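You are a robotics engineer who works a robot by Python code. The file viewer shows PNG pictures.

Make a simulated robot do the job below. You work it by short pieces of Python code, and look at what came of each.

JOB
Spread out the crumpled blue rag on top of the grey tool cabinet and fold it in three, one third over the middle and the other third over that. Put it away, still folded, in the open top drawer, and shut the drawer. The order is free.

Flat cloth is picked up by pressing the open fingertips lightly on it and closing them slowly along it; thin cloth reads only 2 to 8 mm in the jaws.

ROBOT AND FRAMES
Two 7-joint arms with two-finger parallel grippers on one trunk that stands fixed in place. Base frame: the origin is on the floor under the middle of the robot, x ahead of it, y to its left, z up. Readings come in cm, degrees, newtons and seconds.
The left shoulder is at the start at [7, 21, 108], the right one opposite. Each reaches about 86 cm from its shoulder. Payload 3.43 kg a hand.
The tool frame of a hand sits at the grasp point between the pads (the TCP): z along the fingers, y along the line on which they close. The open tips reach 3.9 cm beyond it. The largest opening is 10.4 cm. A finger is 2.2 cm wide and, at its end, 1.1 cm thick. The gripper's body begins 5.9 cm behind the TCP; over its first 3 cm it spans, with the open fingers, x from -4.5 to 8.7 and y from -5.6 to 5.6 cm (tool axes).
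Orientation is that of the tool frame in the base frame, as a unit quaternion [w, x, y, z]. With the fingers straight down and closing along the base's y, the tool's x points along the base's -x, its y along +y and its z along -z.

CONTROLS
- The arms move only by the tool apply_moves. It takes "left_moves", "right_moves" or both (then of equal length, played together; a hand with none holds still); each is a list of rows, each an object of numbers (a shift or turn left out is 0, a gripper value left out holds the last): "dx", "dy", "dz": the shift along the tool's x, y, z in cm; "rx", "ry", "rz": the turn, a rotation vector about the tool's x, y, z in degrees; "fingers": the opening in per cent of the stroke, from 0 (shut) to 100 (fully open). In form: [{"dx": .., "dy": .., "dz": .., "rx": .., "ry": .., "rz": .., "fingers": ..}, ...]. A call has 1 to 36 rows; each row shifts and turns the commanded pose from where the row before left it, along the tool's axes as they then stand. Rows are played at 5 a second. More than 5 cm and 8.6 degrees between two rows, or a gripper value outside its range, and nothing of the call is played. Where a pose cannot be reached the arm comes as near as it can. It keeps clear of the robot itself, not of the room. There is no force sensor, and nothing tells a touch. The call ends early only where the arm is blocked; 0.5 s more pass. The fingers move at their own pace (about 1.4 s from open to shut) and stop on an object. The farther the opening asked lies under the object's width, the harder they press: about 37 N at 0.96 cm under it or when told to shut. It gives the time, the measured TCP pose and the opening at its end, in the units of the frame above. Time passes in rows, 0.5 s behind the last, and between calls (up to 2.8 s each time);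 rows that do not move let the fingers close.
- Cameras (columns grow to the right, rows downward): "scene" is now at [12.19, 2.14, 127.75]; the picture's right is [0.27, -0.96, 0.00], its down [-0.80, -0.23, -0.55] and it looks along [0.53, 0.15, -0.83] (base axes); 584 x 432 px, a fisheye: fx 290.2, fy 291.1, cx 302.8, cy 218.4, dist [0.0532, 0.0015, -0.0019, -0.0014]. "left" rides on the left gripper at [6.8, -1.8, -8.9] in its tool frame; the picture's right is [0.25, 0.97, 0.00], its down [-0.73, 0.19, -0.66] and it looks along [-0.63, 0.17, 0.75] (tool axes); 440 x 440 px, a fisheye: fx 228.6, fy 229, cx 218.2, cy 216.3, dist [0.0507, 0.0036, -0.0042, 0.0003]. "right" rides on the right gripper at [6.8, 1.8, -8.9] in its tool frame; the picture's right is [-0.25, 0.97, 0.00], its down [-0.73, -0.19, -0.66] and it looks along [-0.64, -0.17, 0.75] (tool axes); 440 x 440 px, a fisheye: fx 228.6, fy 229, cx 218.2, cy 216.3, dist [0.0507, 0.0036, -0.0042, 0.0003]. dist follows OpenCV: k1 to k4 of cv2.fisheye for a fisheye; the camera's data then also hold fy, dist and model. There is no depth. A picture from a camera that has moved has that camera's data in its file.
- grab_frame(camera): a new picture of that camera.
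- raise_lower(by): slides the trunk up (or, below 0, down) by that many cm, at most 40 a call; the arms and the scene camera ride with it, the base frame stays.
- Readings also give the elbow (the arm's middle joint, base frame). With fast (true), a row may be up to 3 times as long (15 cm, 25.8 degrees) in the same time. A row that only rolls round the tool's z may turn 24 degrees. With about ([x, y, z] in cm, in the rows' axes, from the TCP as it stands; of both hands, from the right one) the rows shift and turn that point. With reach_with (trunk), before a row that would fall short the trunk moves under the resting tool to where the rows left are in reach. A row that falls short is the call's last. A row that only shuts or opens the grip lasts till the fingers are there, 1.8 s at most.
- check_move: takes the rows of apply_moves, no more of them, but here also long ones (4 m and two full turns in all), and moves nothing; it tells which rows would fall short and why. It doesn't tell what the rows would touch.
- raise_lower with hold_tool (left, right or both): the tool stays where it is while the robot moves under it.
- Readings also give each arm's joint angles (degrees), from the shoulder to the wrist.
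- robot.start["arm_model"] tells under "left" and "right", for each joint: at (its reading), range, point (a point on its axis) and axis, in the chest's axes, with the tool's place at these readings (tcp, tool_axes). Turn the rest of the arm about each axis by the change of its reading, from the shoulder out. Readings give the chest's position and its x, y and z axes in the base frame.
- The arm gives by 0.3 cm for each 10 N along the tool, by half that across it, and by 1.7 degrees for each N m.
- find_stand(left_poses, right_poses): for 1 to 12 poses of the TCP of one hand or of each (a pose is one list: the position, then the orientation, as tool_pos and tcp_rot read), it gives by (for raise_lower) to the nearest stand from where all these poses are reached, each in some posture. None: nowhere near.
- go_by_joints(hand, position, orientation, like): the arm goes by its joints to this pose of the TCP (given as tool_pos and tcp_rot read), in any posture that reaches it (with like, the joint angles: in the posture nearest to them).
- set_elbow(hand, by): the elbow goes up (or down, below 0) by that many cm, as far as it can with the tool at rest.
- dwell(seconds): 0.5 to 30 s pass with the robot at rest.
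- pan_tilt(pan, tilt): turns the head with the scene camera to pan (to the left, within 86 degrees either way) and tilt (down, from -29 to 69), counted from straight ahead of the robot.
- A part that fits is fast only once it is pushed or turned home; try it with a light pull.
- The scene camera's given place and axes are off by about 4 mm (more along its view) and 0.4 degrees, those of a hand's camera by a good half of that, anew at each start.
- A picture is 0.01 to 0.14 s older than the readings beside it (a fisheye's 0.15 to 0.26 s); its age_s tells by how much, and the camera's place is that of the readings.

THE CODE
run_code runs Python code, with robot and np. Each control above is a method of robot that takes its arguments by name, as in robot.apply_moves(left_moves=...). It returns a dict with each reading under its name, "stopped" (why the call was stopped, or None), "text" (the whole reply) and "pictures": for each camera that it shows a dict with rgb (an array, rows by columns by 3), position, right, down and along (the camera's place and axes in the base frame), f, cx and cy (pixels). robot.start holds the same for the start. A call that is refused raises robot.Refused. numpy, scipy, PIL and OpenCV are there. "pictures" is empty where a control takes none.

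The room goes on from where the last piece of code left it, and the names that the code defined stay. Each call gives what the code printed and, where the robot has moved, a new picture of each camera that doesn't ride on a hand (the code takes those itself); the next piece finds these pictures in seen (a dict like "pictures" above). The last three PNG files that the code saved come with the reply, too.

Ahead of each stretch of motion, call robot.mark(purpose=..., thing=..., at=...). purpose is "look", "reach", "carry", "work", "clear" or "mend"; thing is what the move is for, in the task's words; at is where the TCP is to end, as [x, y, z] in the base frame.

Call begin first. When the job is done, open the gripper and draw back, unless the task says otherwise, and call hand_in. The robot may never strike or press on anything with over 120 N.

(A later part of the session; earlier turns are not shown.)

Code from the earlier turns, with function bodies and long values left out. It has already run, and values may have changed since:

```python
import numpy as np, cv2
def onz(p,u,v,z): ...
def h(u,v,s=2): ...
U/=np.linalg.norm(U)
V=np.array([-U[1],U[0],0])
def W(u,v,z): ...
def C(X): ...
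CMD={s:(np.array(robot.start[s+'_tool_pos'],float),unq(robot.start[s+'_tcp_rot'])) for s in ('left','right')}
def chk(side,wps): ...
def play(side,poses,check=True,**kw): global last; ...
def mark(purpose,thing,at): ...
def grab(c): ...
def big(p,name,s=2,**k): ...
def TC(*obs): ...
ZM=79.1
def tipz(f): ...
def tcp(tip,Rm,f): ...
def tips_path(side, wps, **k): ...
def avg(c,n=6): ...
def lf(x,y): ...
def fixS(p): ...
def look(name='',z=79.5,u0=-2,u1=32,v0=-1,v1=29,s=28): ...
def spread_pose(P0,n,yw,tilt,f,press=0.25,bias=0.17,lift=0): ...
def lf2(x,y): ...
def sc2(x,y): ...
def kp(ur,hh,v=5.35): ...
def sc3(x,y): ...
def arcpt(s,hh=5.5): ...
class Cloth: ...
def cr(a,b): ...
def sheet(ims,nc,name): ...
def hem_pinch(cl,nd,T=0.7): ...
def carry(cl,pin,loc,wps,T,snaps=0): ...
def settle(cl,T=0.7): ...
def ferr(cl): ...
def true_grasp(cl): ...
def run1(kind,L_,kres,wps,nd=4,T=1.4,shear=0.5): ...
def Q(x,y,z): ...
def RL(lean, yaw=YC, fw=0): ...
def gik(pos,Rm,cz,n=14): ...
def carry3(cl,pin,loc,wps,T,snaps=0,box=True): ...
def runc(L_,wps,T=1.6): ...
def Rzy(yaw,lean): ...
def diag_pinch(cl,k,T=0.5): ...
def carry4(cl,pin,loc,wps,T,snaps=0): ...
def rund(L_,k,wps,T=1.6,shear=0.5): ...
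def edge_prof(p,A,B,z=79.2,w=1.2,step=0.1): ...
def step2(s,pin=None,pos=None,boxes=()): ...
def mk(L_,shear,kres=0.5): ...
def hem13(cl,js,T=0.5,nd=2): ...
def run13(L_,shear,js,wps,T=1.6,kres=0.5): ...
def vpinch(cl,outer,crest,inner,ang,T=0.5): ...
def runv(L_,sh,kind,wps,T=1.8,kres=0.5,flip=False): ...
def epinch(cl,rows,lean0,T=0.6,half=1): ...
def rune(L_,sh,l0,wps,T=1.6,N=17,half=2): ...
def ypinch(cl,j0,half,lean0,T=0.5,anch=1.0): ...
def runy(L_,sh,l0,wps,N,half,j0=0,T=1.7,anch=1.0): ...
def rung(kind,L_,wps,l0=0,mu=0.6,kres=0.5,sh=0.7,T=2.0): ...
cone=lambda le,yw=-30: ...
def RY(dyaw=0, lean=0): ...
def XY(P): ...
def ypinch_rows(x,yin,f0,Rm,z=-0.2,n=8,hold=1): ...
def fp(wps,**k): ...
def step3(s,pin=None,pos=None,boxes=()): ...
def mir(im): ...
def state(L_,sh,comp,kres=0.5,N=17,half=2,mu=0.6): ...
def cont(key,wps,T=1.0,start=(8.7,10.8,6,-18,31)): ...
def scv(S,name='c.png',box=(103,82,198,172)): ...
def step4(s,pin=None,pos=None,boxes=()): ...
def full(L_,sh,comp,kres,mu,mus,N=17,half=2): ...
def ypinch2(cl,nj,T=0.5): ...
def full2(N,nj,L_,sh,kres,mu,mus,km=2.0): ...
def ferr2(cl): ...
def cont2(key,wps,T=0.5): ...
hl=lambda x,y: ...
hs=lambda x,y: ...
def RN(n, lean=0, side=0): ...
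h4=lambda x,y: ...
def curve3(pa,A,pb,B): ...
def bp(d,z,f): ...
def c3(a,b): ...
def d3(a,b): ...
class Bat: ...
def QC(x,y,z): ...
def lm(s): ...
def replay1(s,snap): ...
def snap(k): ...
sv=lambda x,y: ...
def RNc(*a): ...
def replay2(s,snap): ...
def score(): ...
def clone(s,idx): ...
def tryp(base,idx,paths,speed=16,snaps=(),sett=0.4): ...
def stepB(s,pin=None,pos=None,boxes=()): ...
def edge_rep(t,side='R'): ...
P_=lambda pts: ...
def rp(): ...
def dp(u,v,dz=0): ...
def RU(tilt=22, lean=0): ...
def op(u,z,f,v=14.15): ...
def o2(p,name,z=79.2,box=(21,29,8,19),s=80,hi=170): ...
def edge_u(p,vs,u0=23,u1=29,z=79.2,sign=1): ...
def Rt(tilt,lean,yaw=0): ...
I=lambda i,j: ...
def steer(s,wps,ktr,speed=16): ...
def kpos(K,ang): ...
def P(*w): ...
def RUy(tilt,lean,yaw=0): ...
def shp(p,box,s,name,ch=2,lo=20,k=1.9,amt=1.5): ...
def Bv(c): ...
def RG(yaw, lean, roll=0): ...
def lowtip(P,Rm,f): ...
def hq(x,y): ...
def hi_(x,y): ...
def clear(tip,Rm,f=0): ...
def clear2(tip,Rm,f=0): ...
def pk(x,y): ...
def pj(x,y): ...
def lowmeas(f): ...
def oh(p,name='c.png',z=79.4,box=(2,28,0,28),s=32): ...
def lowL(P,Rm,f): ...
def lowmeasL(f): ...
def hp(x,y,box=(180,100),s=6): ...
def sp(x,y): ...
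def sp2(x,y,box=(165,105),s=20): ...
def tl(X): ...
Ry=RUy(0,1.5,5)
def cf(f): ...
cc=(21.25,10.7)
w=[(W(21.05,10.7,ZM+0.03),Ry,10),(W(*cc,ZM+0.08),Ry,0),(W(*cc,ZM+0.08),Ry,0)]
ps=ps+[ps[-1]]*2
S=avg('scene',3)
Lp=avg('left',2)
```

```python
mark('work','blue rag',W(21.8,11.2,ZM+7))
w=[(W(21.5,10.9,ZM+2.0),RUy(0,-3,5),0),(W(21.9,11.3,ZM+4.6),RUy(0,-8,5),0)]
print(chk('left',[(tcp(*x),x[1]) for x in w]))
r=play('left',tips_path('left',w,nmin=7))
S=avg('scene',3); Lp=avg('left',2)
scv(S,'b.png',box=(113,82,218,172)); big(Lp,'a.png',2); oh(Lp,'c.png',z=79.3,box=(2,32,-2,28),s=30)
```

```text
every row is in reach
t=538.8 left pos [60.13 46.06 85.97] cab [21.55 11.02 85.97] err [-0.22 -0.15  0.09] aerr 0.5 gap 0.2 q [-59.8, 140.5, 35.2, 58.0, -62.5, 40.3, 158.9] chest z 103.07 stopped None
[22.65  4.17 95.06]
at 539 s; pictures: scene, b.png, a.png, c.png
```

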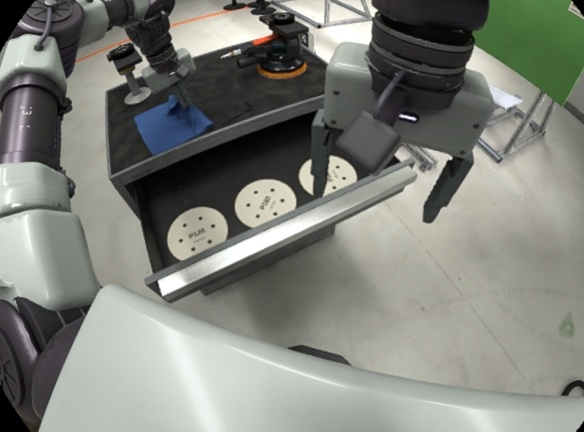

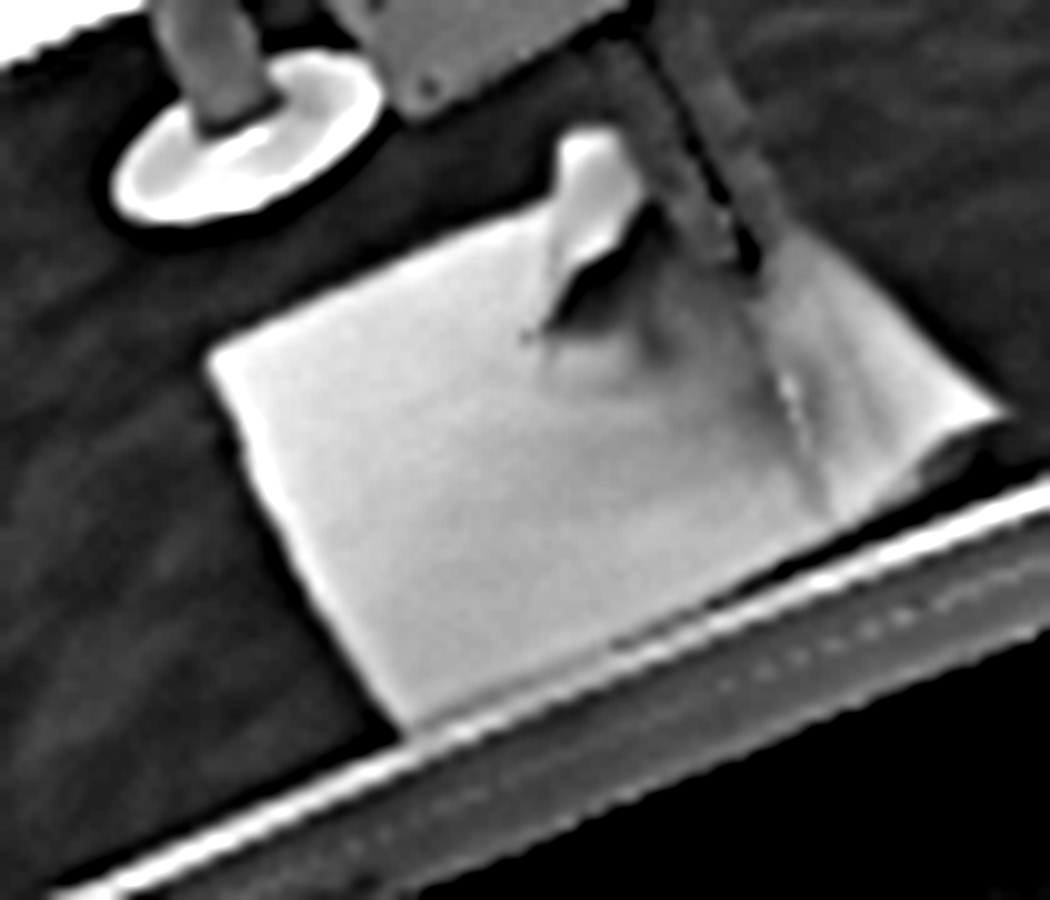

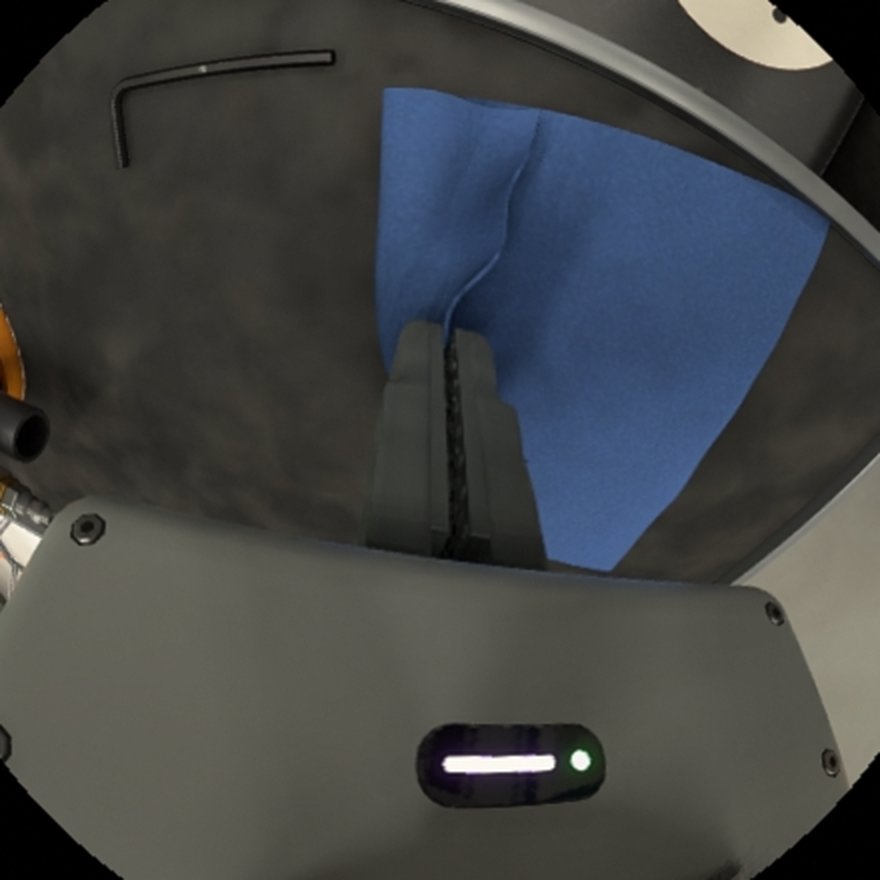

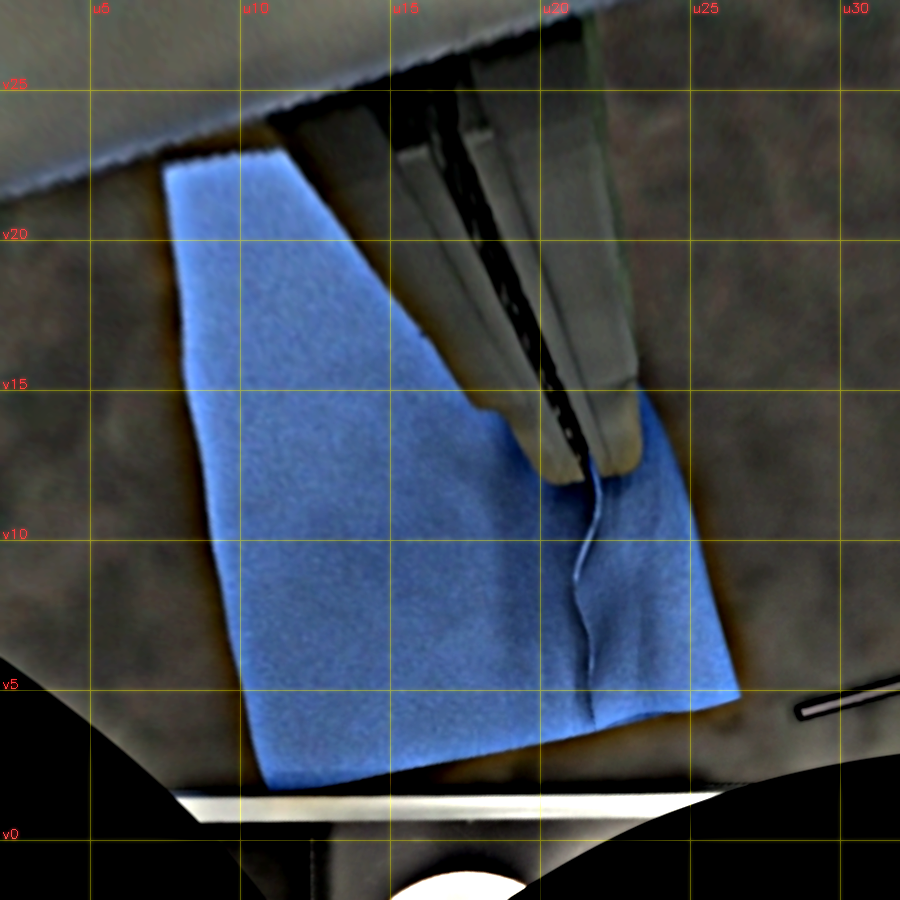

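```python
th=np.radians(10); e1=np.array([np.cos(th),np.sin(th)]); e2=np.array([-np.sin(th),np.cos(th)]); K0=np.array([11.0,1.75])
def RF(a,b,z): 
    p=K0+a*e1+b*e2; return W(p[0],p[1],ZM+z)
def FR(X):
    c=C(X); d=c[:2]-K0; return np.round([d@e1,d@e2,c[2]-ZM],2)
w=[(RF(11.7,8.3,5.6),RUy(0,-18,5),0),(RF(10.0,8.6,5.6),RUy(0,-32,4),0)]
print(chk('left',[(tcp(*x),x[1]) for x in w]),[clear2(*x) for x in w])
r=play('left',tips_path('left',w,nmin=7))
S=avg('scene',3); Lp=avg('left',2)
scv(S,'b.png',box=(113,82,218,172)); big(Lp,'a.png',2); oh(Lp,'c.png',z=79.3,box=(2,32,-2,28),s=30)
```

```text
every row is in reach [[9.7, 17.2, 8.5, 11.6], [9.3, 16.9, 7.9, 9.5]]
t=540.5 left pos [58.13 49.03 86.59] cab [18.03 11.66 86.59] err [-0.27 -0.04  0.02] aerr 0.6 gap 0.2 q [-55.4, 117.6, 44.8, 70.7, -50.3, 35.4, 156.8] chest z 103.05 stopped None
[15.36  4.67 95.05]
at 541 s; pictures: scene, b.png, a.png, c.png
```

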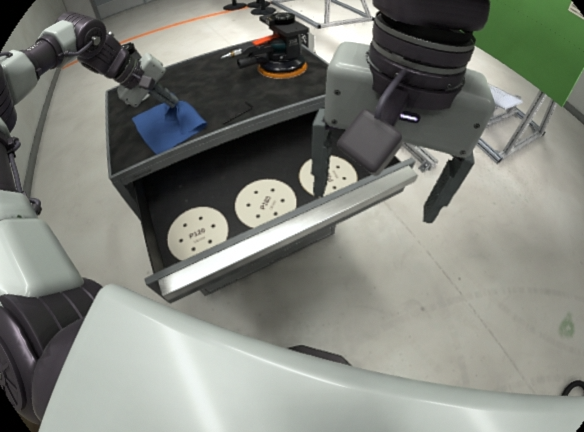

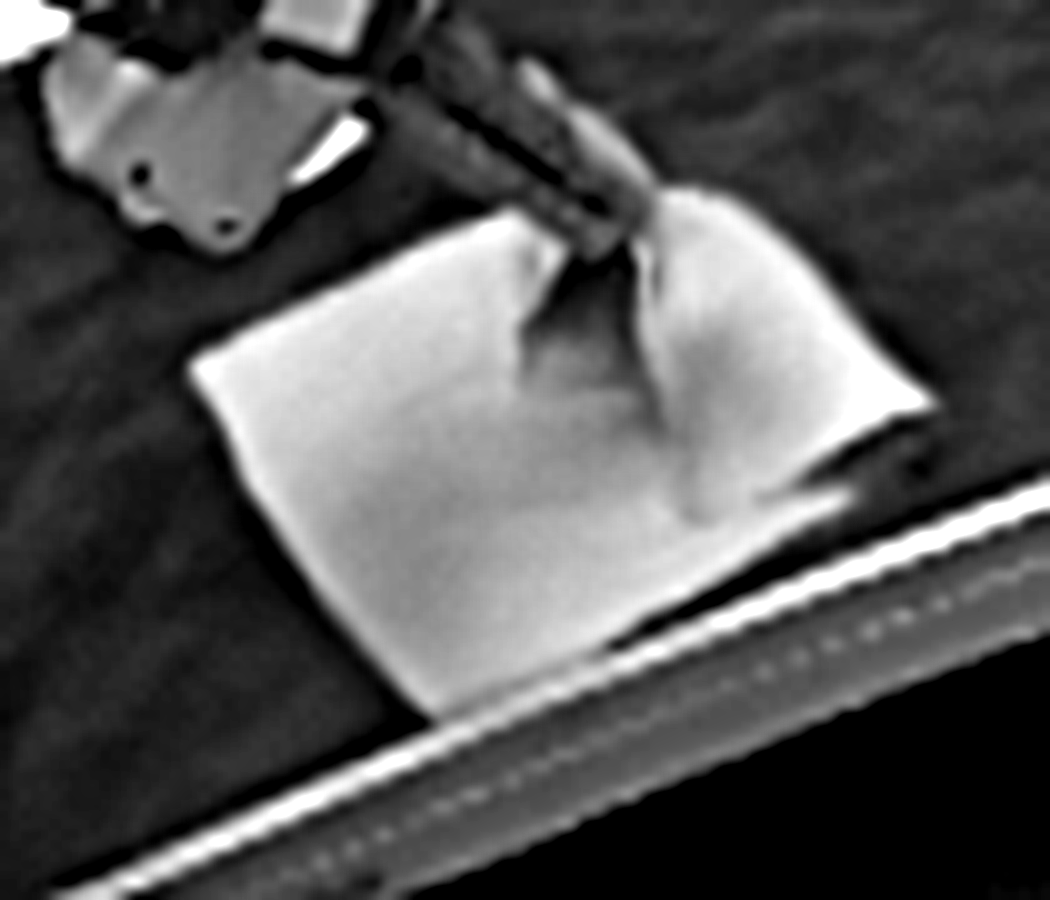

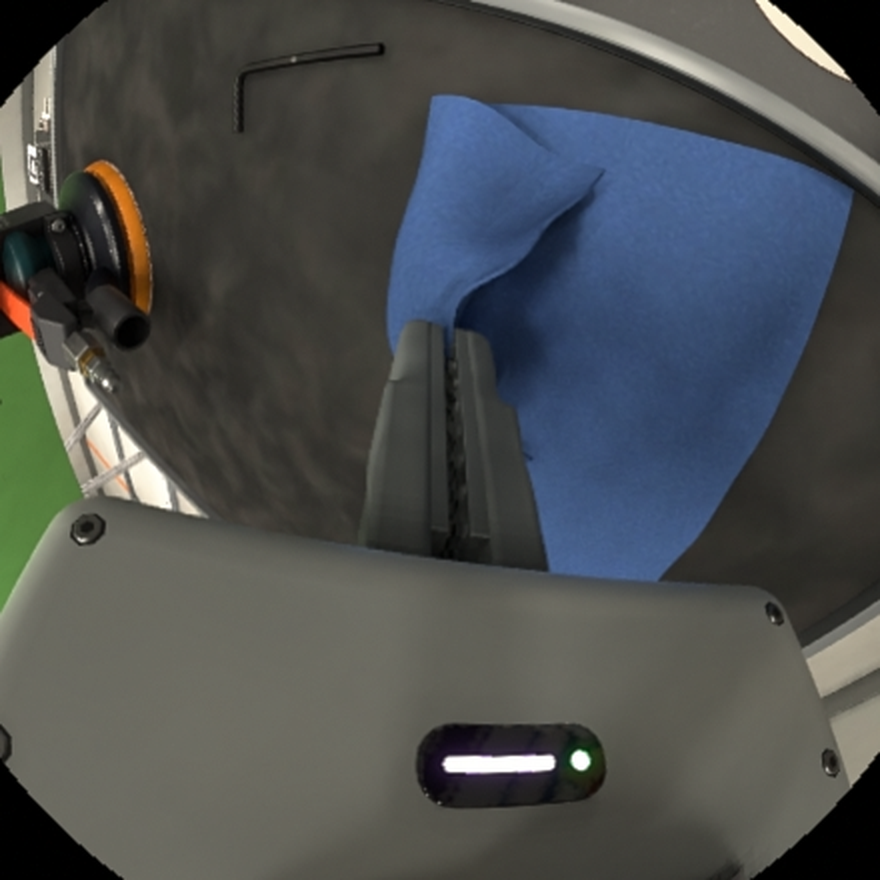

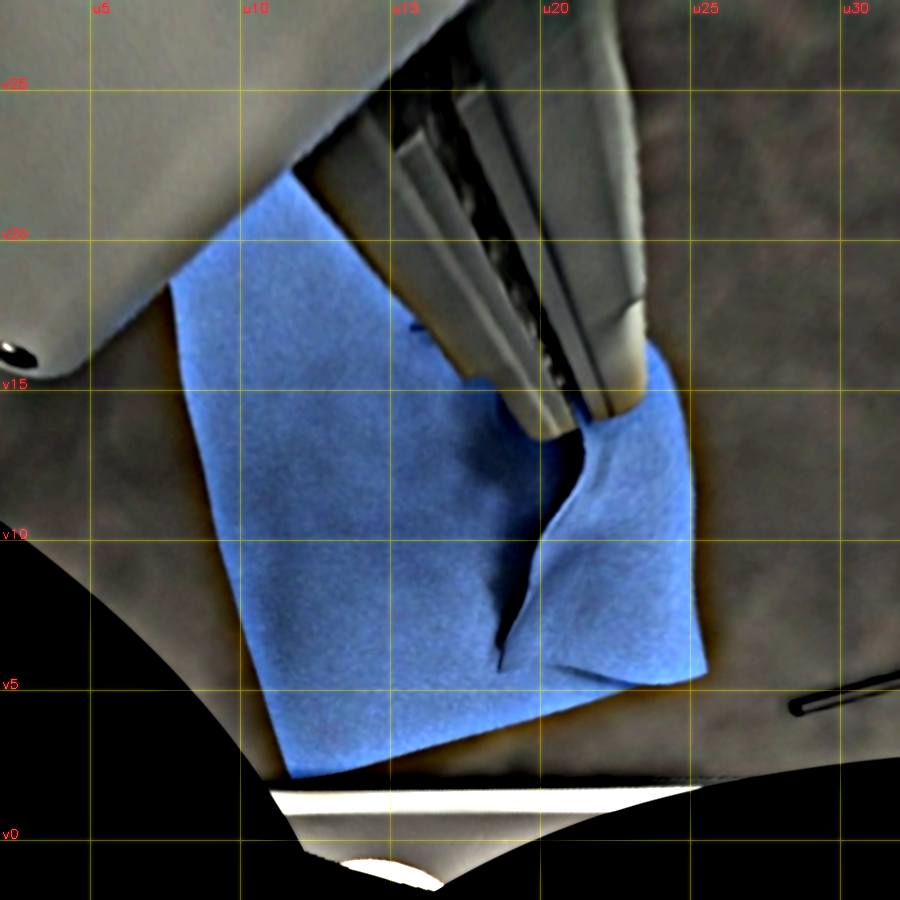

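```python
Sf=fixS(S)
def sp3(x,y): return (113+x/10-0.5,82+y/10-0.5)
th=np.radians(15); e1=np.array([np.cos(th),np.sin(th)]); e2=np.array([-np.sin(th),np.cos(th)]); K0=np.array([11.6,2.1])
for name,(x,y) in dict(K3=(190,370),K2=(520,385),m=(520,330),t=(570,250),be=(515,210),top=(528,62),K1=(705,522),foldf=(935,403)).items():
    print(name,[FR(onz(Sf,*sp3(x,y),ZM+z)).tolist() for z in (0.2,1.5,3,4.5)])
for name,(x,y) in dict(mark=(530,456),K1=(605,169),foldf=(432,96)).items():
    print(name,[FR(onz(Lp,*h(x,y),ZM+z)).tolist() for z in (0.2,1.5,3,4.5)])
print(FR(CMD['left'][0]+CMD['left'][1][:,2]*tipz(0)))
shp(S,(145,82,205,142),15,'a.png'); shp(Lp,(230,180,310,260),11,'b.png')
```

```text
K3 [[-0.08, 20.74, 0.2], [-0.28, 18.44, 1.5], [-0.51, 15.79, 3.0], [-0.74, 13.14, 4.5]]
K2 [[6.6, 11.27, 0.2], [6.2, 9.25, 1.5], [5.74, 6.93, 3.0], [5.27, 4.61, 4.5]]
m [[7.65, 13.65, 0.2], [7.22, 11.57, 1.5], [6.72, 9.16, 3.0], [6.22, 6.76, 4.5]]
t [[10.3, 16.04, 0.2], [9.79, 13.89, 1.5], [9.2, 11.4, 3.0], [8.61, 8.91, 4.5]]
be [[10.03, 19.47, 0.2], [9.52, 17.22, 1.5], [8.94, 14.61, 3.0], [8.36, 12.0, 4.5]]
top [[13.78, 27.19, 0.2], [13.16, 24.7, 1.5], [12.45, 21.83, 3.0], [11.74, 18.96, 4.5]]
K1 [[7.6, 1.86, 0.2], [7.17, 0.13, 1.5], [6.67, -1.87, 3.0], [6.18, -3.86, 4.5]]
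foldf [[14.01, 1.37, 0.2], [13.39, -0.34, 1.5], [12.67, -2.33, 3.0], [11.95, -4.31, 4.5]]
mark [[7.92, 13.3, 0.2], [7.62, 12.33, 1.5], [7.28, 11.21, 3.0], [6.93, 10.08, 4.5]]
K1 [[7.64, 1.54, 0.2], [7.37, 1.54, 1.5], [7.05, 1.54, 3.0], [6.73, 1.54, 4.5]]
foldf [[14.38, -0.23, 0.2], [13.54, -0.09, 1.5], [12.58, 0.08, 3.0], [11.63, 0.25, 4.5]]
[10.04  7.51  5.6 ]
at 541 s; pictures: a.png, b.png
```

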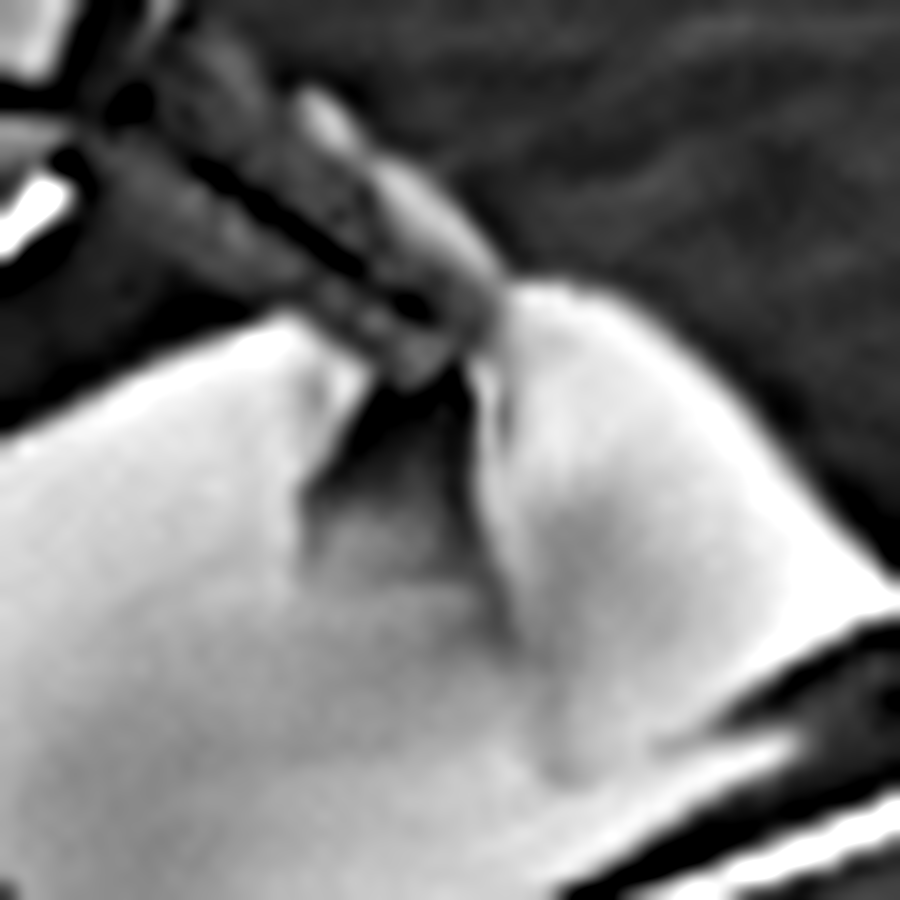

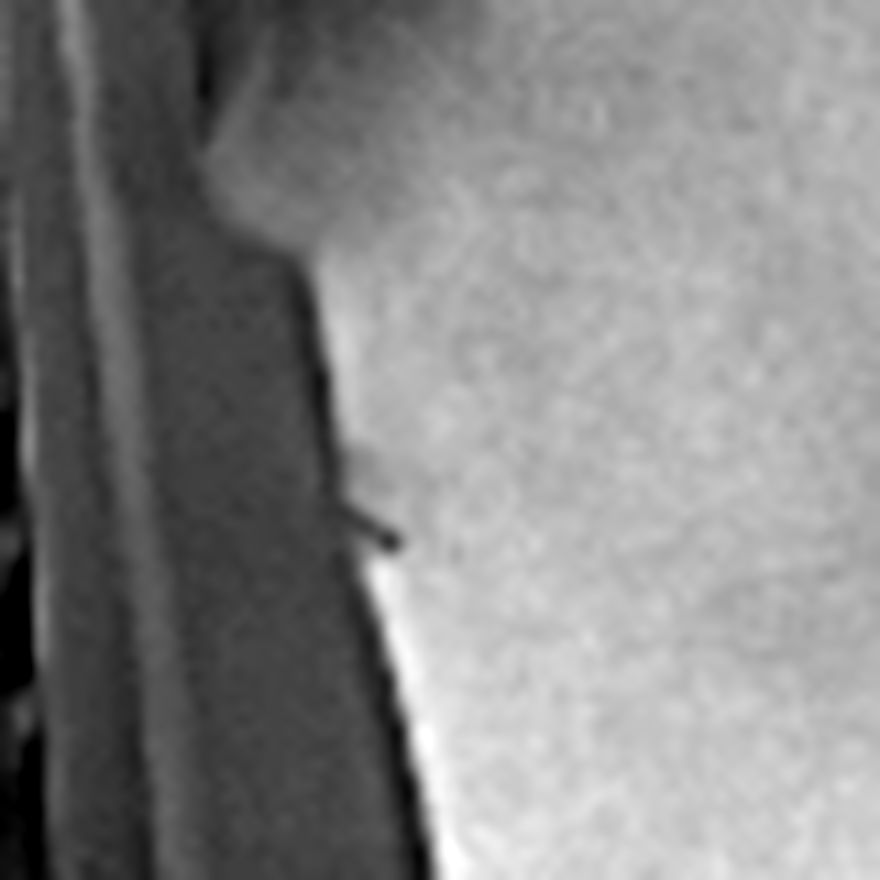

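```python
w=[(RF(8.9,7.6,3.9),RUy(0,-40,8),0),(RF(8.2,7.6,2.2),RUy(0,-48,10),0)]
print(chk('left',[(tcp(*x),x[1]) for x in w]),[clear2(*x) for x in w])
r=play('left',tips_path('left',w,nmin=8))
S=avg('scene',3); Lp=avg('left',2)
scv(S,'b.png',box=(113,82,218,172)); big(Lp,'a.png',2); oh(Lp,'c.png',z=79.3,box=(2,32,-2,28),s=30)
```

```text
every row is in reach [[9.8, 17.3, 8.6, 6.5], [10.0, 17.5, 8.9, 3.5]]
t=543.3 left pos [56.24 50.06 82.97] cab [15.97 11.02 82.97] err [-0.16 -0.2   0.19] aerr 0.6 gap 0.2 q [-59.5, 102.5, 45.4, 81.6, -30.0, 29.5, 163.0] chest z 103.23 stopped None
[11.83  3.34 90.07]
at 543 s; pictures: scene, b.png, a.png, c.png
```

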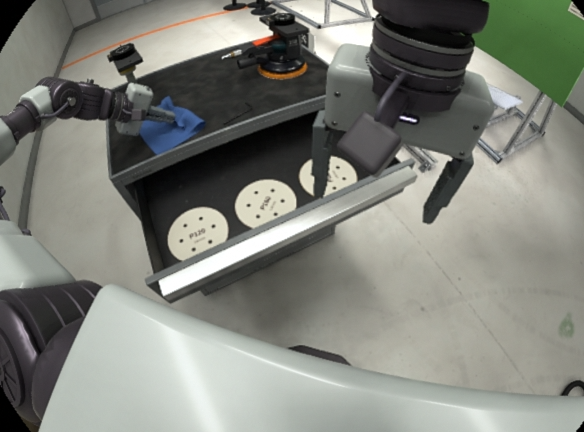

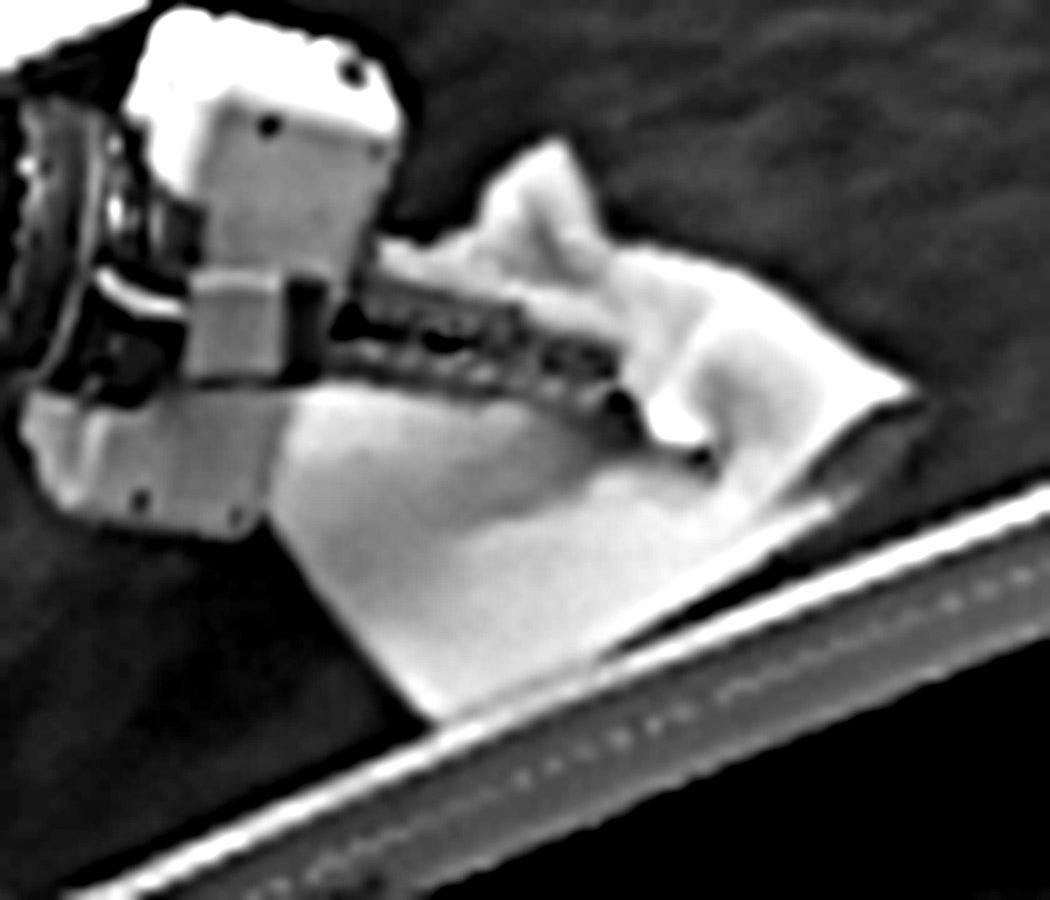

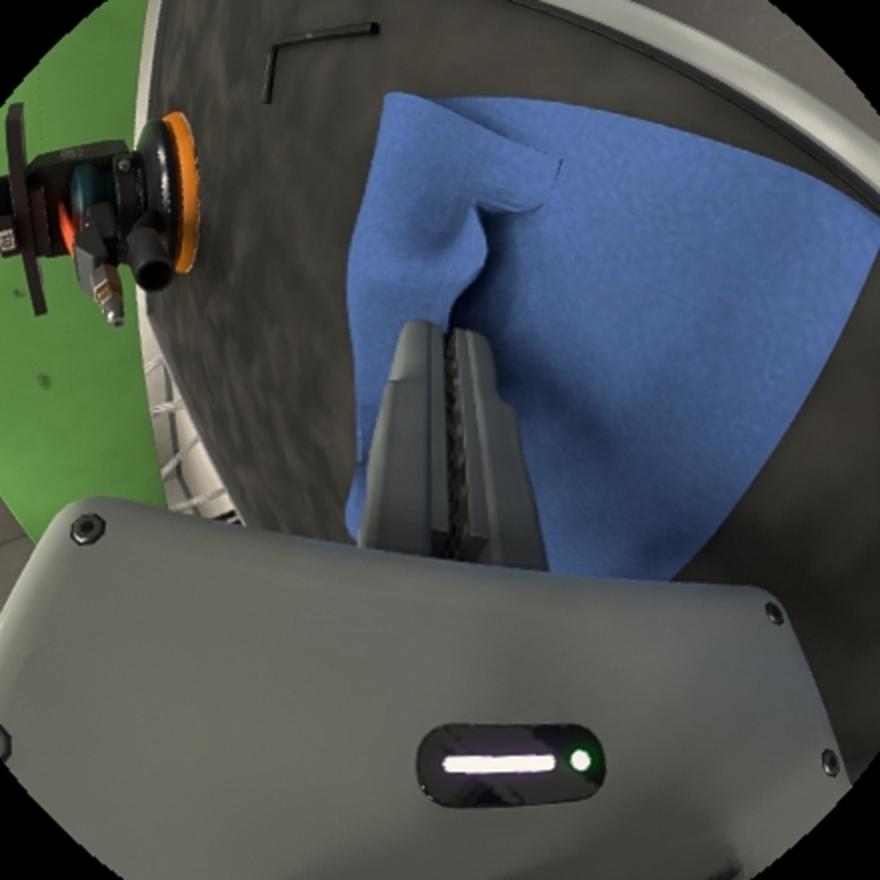

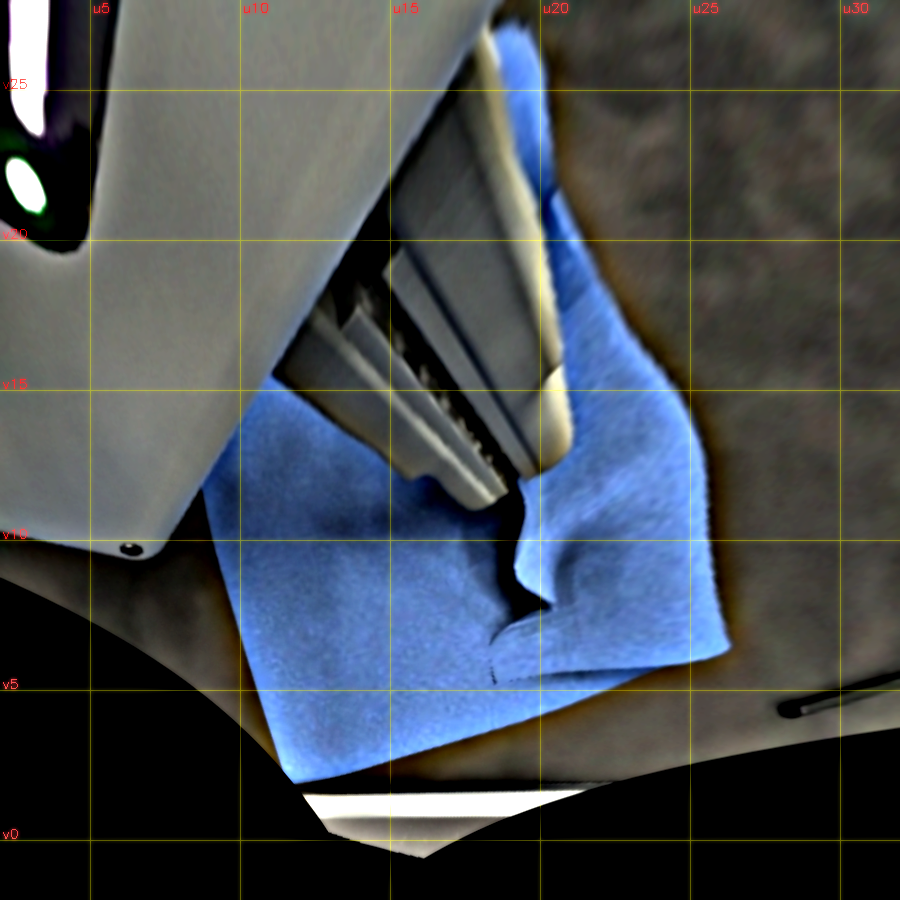

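```python
mark('clear','blue rag',W(15,12,ZM+10))
Ra=RUy(0,-48,10)
t0=RF(8.05,7.6,1.55)
def lowc(tipc,Rm,f): # keep lower pad where the shut tips were
    return (tipc-Rm[:,1]*f*0.1039/2,Rm,f)
w=[(t0,Ra,0)]
ps=tips_path('left',w,nmin=2)
r=play('left',ps)
w=[lowc(t0,Ra,14),lowc(t0-Ra[:,2]*1.2+W(-0.8,0,0)-W(0,0,0),Ra,22),lowc(t0-Ra[:,2]*3.5+W(-1.2,0,0)-W(0,0,0),RUy(0,-42,10),30),(W(15.5,12.5,ZM+8),RUy(0,-12,5),45)]
print(chk('left',[(tcp(*x),x[1]) for x in w]),[clear2(*x) for x in w])
ps=tips_path('left',w,nmin=12)
r=play('left',ps)
S=avg('scene',4); Lp=avg('left',4)
scv(S,'b.png',box=(113,82,218,172)); big(Lp,'a.png',2); oh(Lp,'c.png',z=79.3,box=(2,32,-2,28),s=30)
```

```text
t=544.2 left pos [56.28 50.15 82.19] cab [15.93 11.11 82.19] err [ 0.01 -0.19  0.06] aerr 0.5 gap 0.2 q [-55.1, 103.3, 37.7, 82.1, -25.8, 30.1, 165.0] chest z 102.97 stopped None
every row is in reach [[10.0, 17.5, 8.9, 3.5], [10.0, 17.5, 9.2, 4.7], [10.0, 17.5, 9.9, 7.6], [8.6, 16.1, 9.9, 15.5]]
t=547.2 left pos [56.27 51.63 90.05] cab [14.87 12.14 90.05] err [-0.23 -0.2   0.05] aerr 0.6 gap 4.65 q [-48.5, 135.2, 23.5, 60.8, -58.8, 46.9, 155.0] chest z 102.84 stopped None
[15.29  5.37 99.18]
at 547 s; pictures: scene, b.png, a.png, c.png
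```

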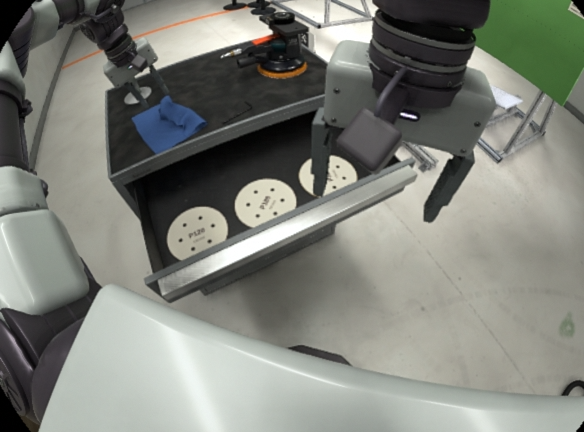

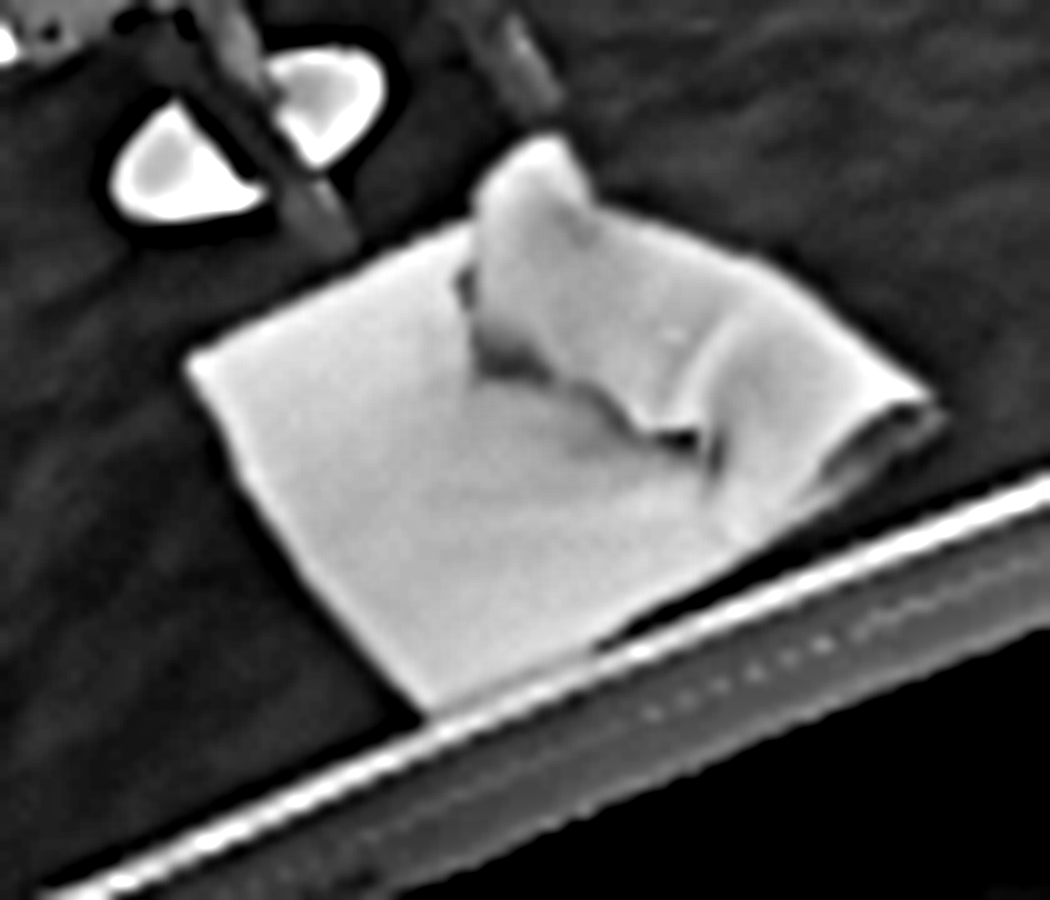

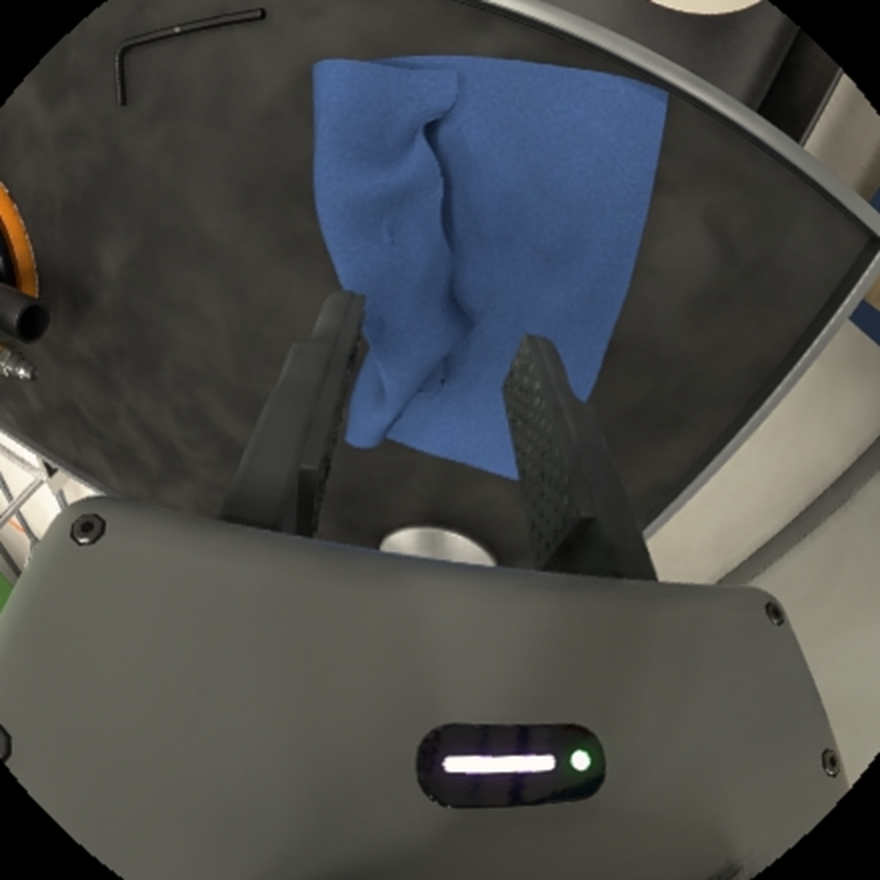

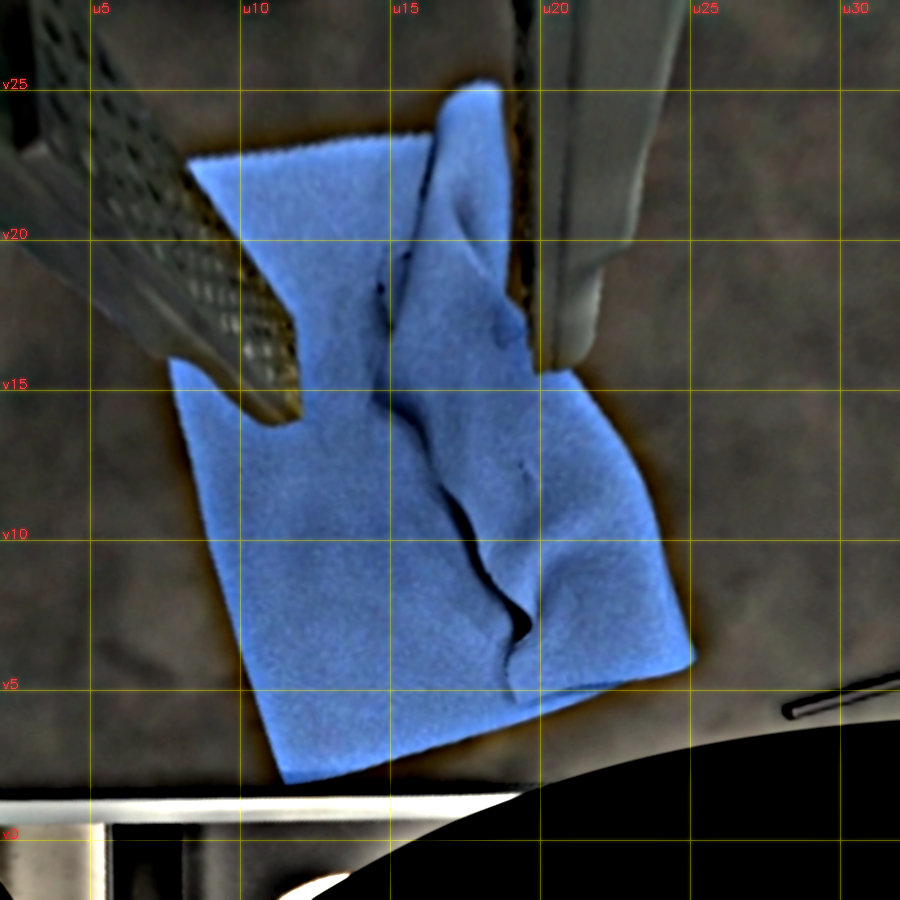

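```python
Lp=avg('left',8); S=avg('scene',8); Sf=fixS(S)
shp(Lp,(160,135,260,235),9,'a.png',k=2.2); shp(S,(145,85,195,135),18,'b.png')
```

```text
at 547 s; pictures: a.png, b.png
```

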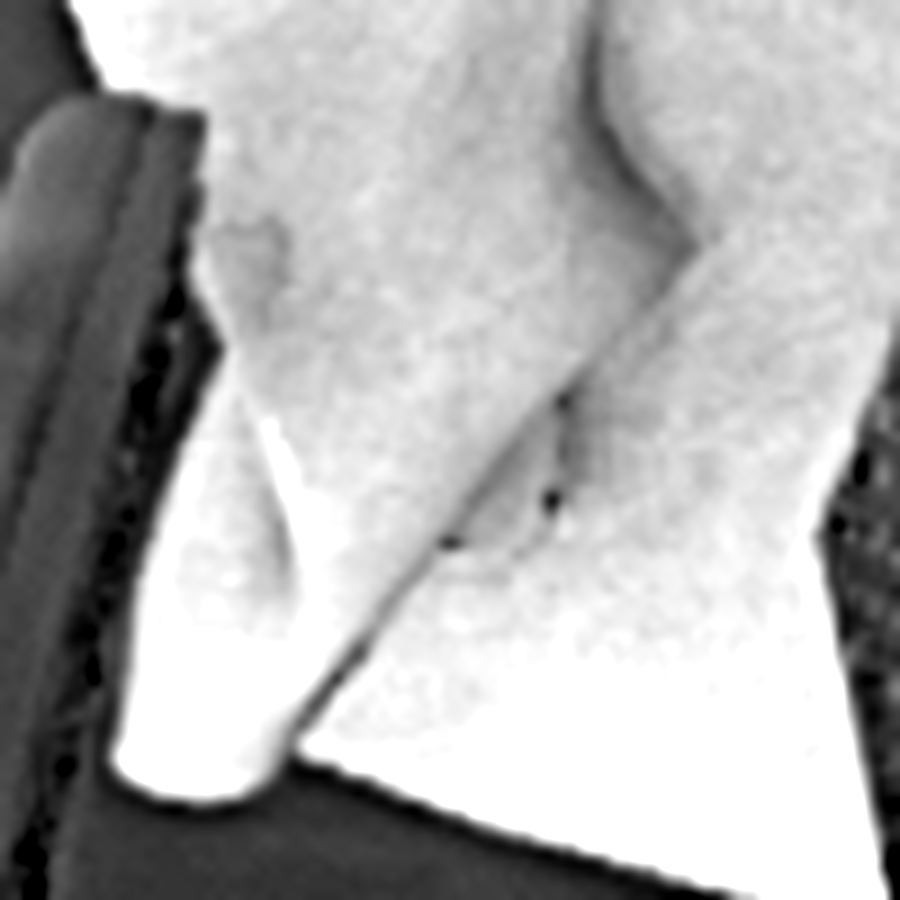

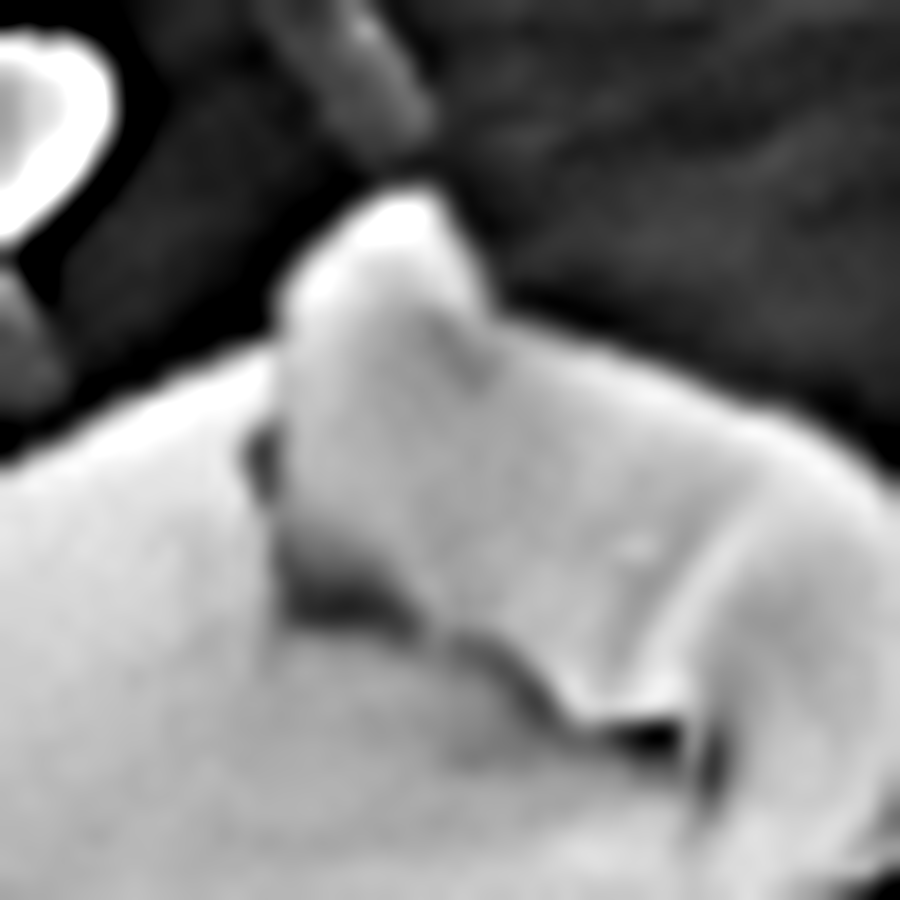

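```python
def H9(x,y): return (160+x/9-0.5,135+y/9-0.5)
def S18(x,y): return (145+x/18-0.5,85+y/18-0.5)
def TT(hp_,sp_):
    X,e=TC((Lp,*H9(*hp_)),(Sf,*S18(*sp_))); return np.round(X-[0,0,ZM],2).tolist(),FR(W(*X)).tolist(),e
for name,a,b in [('topR',(120,765),(435,195)),('topM',(200,802),(380,200)),('topL',(280,765),(280,290)),('K2',(552,503),(248,445)),('P1',(695,245),(285,625)),('dimple',(285,560),(470,350))]:
    print(name,TT(a,b))
for name,(x,y) in dict(K2=(552,503),k2a=(450,545),k2b=(565,400),P1=(695,245),be=(300,745),s1=(360,650)).items():
    print(name,[np.round(C(onz(Lp,*H9(x,y),ZM+z))[:2],2).tolist() for z in (0.2,1,2,3)])
oh(Sf,'c.png',z=79.3,box=(2,32,-2,30),s=28)
```

```text
topR ([18.26, 23.46, 1.75], [11.96, 18.91, 1.75], [0.05, 0.05])
topM ([17.28, 23.28, 2.05], [10.97, 18.99, 2.05], [0.11, 0.11])
topL ([15.95, 21.85, 2.17], [9.31, 17.95, 2.17], [0.45, 0.45])
K2 ([14.62, 16.83, 2.58], [6.73, 13.45, 2.58], [0.11, 0.11])
P1 ([14.32, 14.29, 1.04], [5.78, 11.07, 1.04], [0.13, 0.13])
dimple ([17.64, 20.63, 0.4], [10.63, 16.34, 0.4], [0.32, 0.32])
K2 [[14.66, 18.41], [14.69, 17.88], [14.72, 17.23], [14.75, 16.57]]
k2a [[15.56, 19.52], [15.55, 18.95], [15.54, 18.24], [15.52, 17.53]]
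k2b [[15.0, 17.08], [15.02, 16.61], [15.03, 16.02], [15.05, 15.43]]
P1 [[14.41, 14.69], [14.45, 14.32], [14.49, 13.85], [14.54, 13.38]]
be [[16.36, 23.39], [16.32, 22.66], [16.27, 21.76], [16.21, 20.85]]
s1 [[16.09, 21.53], [16.06, 20.88], [16.02, 20.07], [15.98, 19.25]]
[ 19.57 -53.87 122.68]
at 547 s; pictures: c.png
```

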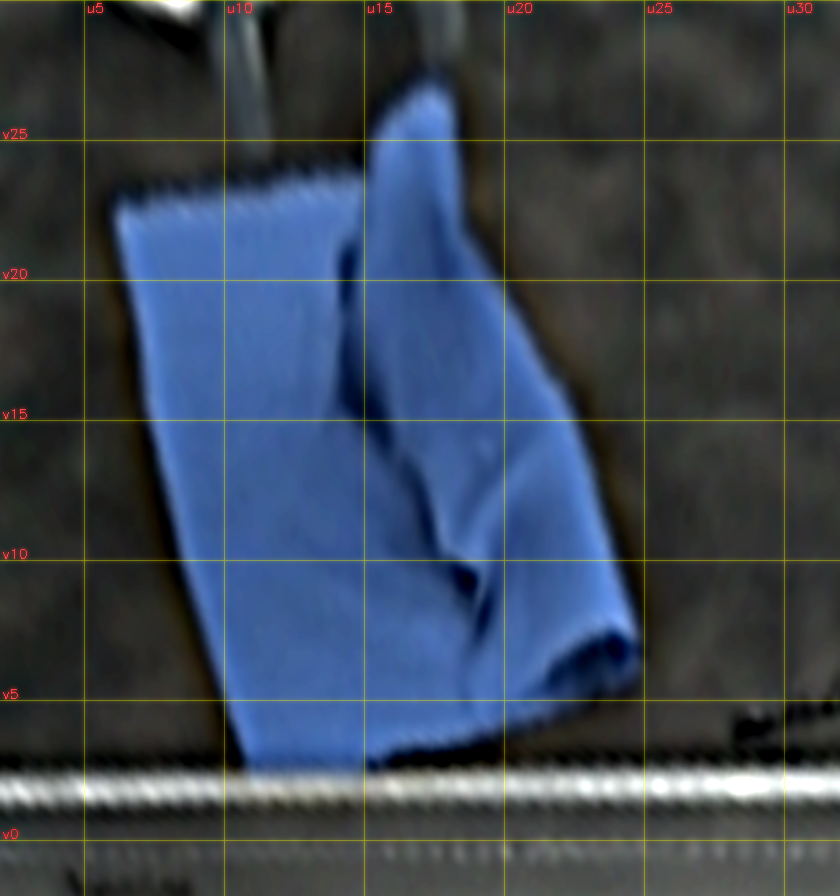

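```python
def ax(Rm): 
    M=np.array([[U[0],U[1],0],[V[0],V[1],0],[0,0,1]]); return np.round((M@Rm).T,2).tolist()
Rd=RUy(24,0,-74); print(ax(Rd))
def two(Ph,f,tilt=24,yaw=-74,zh=0.0,zd=0.0):
    # Ph: low corner of holding (-y) finger's end centre; the other finger along +y
    g=f*0.1039+1.1
    lean=-np.degrees(np.arctan((zh-zd)/g))
    Rm=RUy(tilt,lean,yaw)
    corner=W(Ph[0],Ph[1],ZM+zh)
    tip=corner-Rm[:,0]*0.95+Rm[:,1]*g/2
    return (tip,Rm,f)
for f in (43,70,98):
    x=two((16.4,12.9),f)
    d=x[0]+x[1][:,0]*0.95+x[1][:,1]*(f*0.1039+1.1)/2
    print(f,np.round(C(d),2),clear2(*x),chk('left',[(tcp(*x),x[1])]))
```

```text
[[-0.88, -0.25, -0.41], [-0.28, 0.96, 0.0], [0.39, 0.11, -0.91]]
43 [14.87 18.25 79.1 ] [4.5, 10.0, 4.5, 4.9] every row is in reach
70 [14.09 20.95 79.1 ] [3.1, 8.6, 3.4, 5.3] every row is in reach
98 [13.29 23.75 79.1 ] [1.7, 7.3, 2.3, 5.7] every row is in reach
at 547 s; pictures: scene
```

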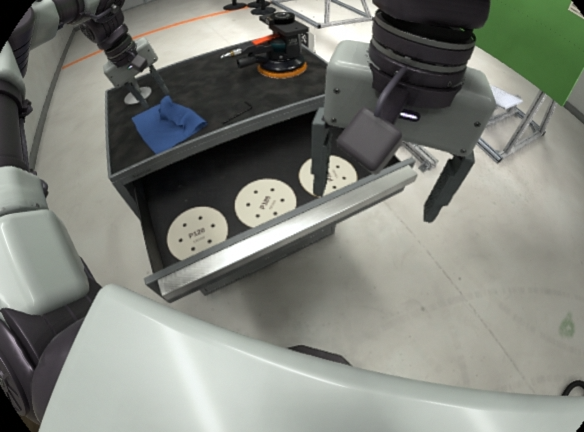

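```python
mark('mend','blue rag',W(15.5,15.6,ZM+3))
x=two((15.3,12.6),43,zh=2.8,zd=2.8)
w=[(W(15.6,14,ZM+6),RUy(10,-6,-35),44),x]
print(chk('left',[(tcp(*x),x[1]) for x in w]),[clear2(*x) for x in w])
r=play('left',tips_path('left',w,nmin=8))
Lp2=avg('left',6)
big(Lp2,'a.png',2); shp(Lp2,(150,80,300,230),6,'b.png',k=2.2)
```

```text
every row is in reach [[5.3, 13.6, 7.5, 13.1], [4.6, 10.0, 5.7, 7.7]]
t=550.6 left pos [57.93 53.91 85.08] cab [14.39 14.92 85.08] err [-0.07 -0.31  0.11] aerr 0.4 gap 4.49 q [-46.8, 128.3, 11.1, 69.0, -26.3, 41.5, 91.0] chest z 102.84 stopped None
at 551 s; pictures: scene, a.png, b.png
```

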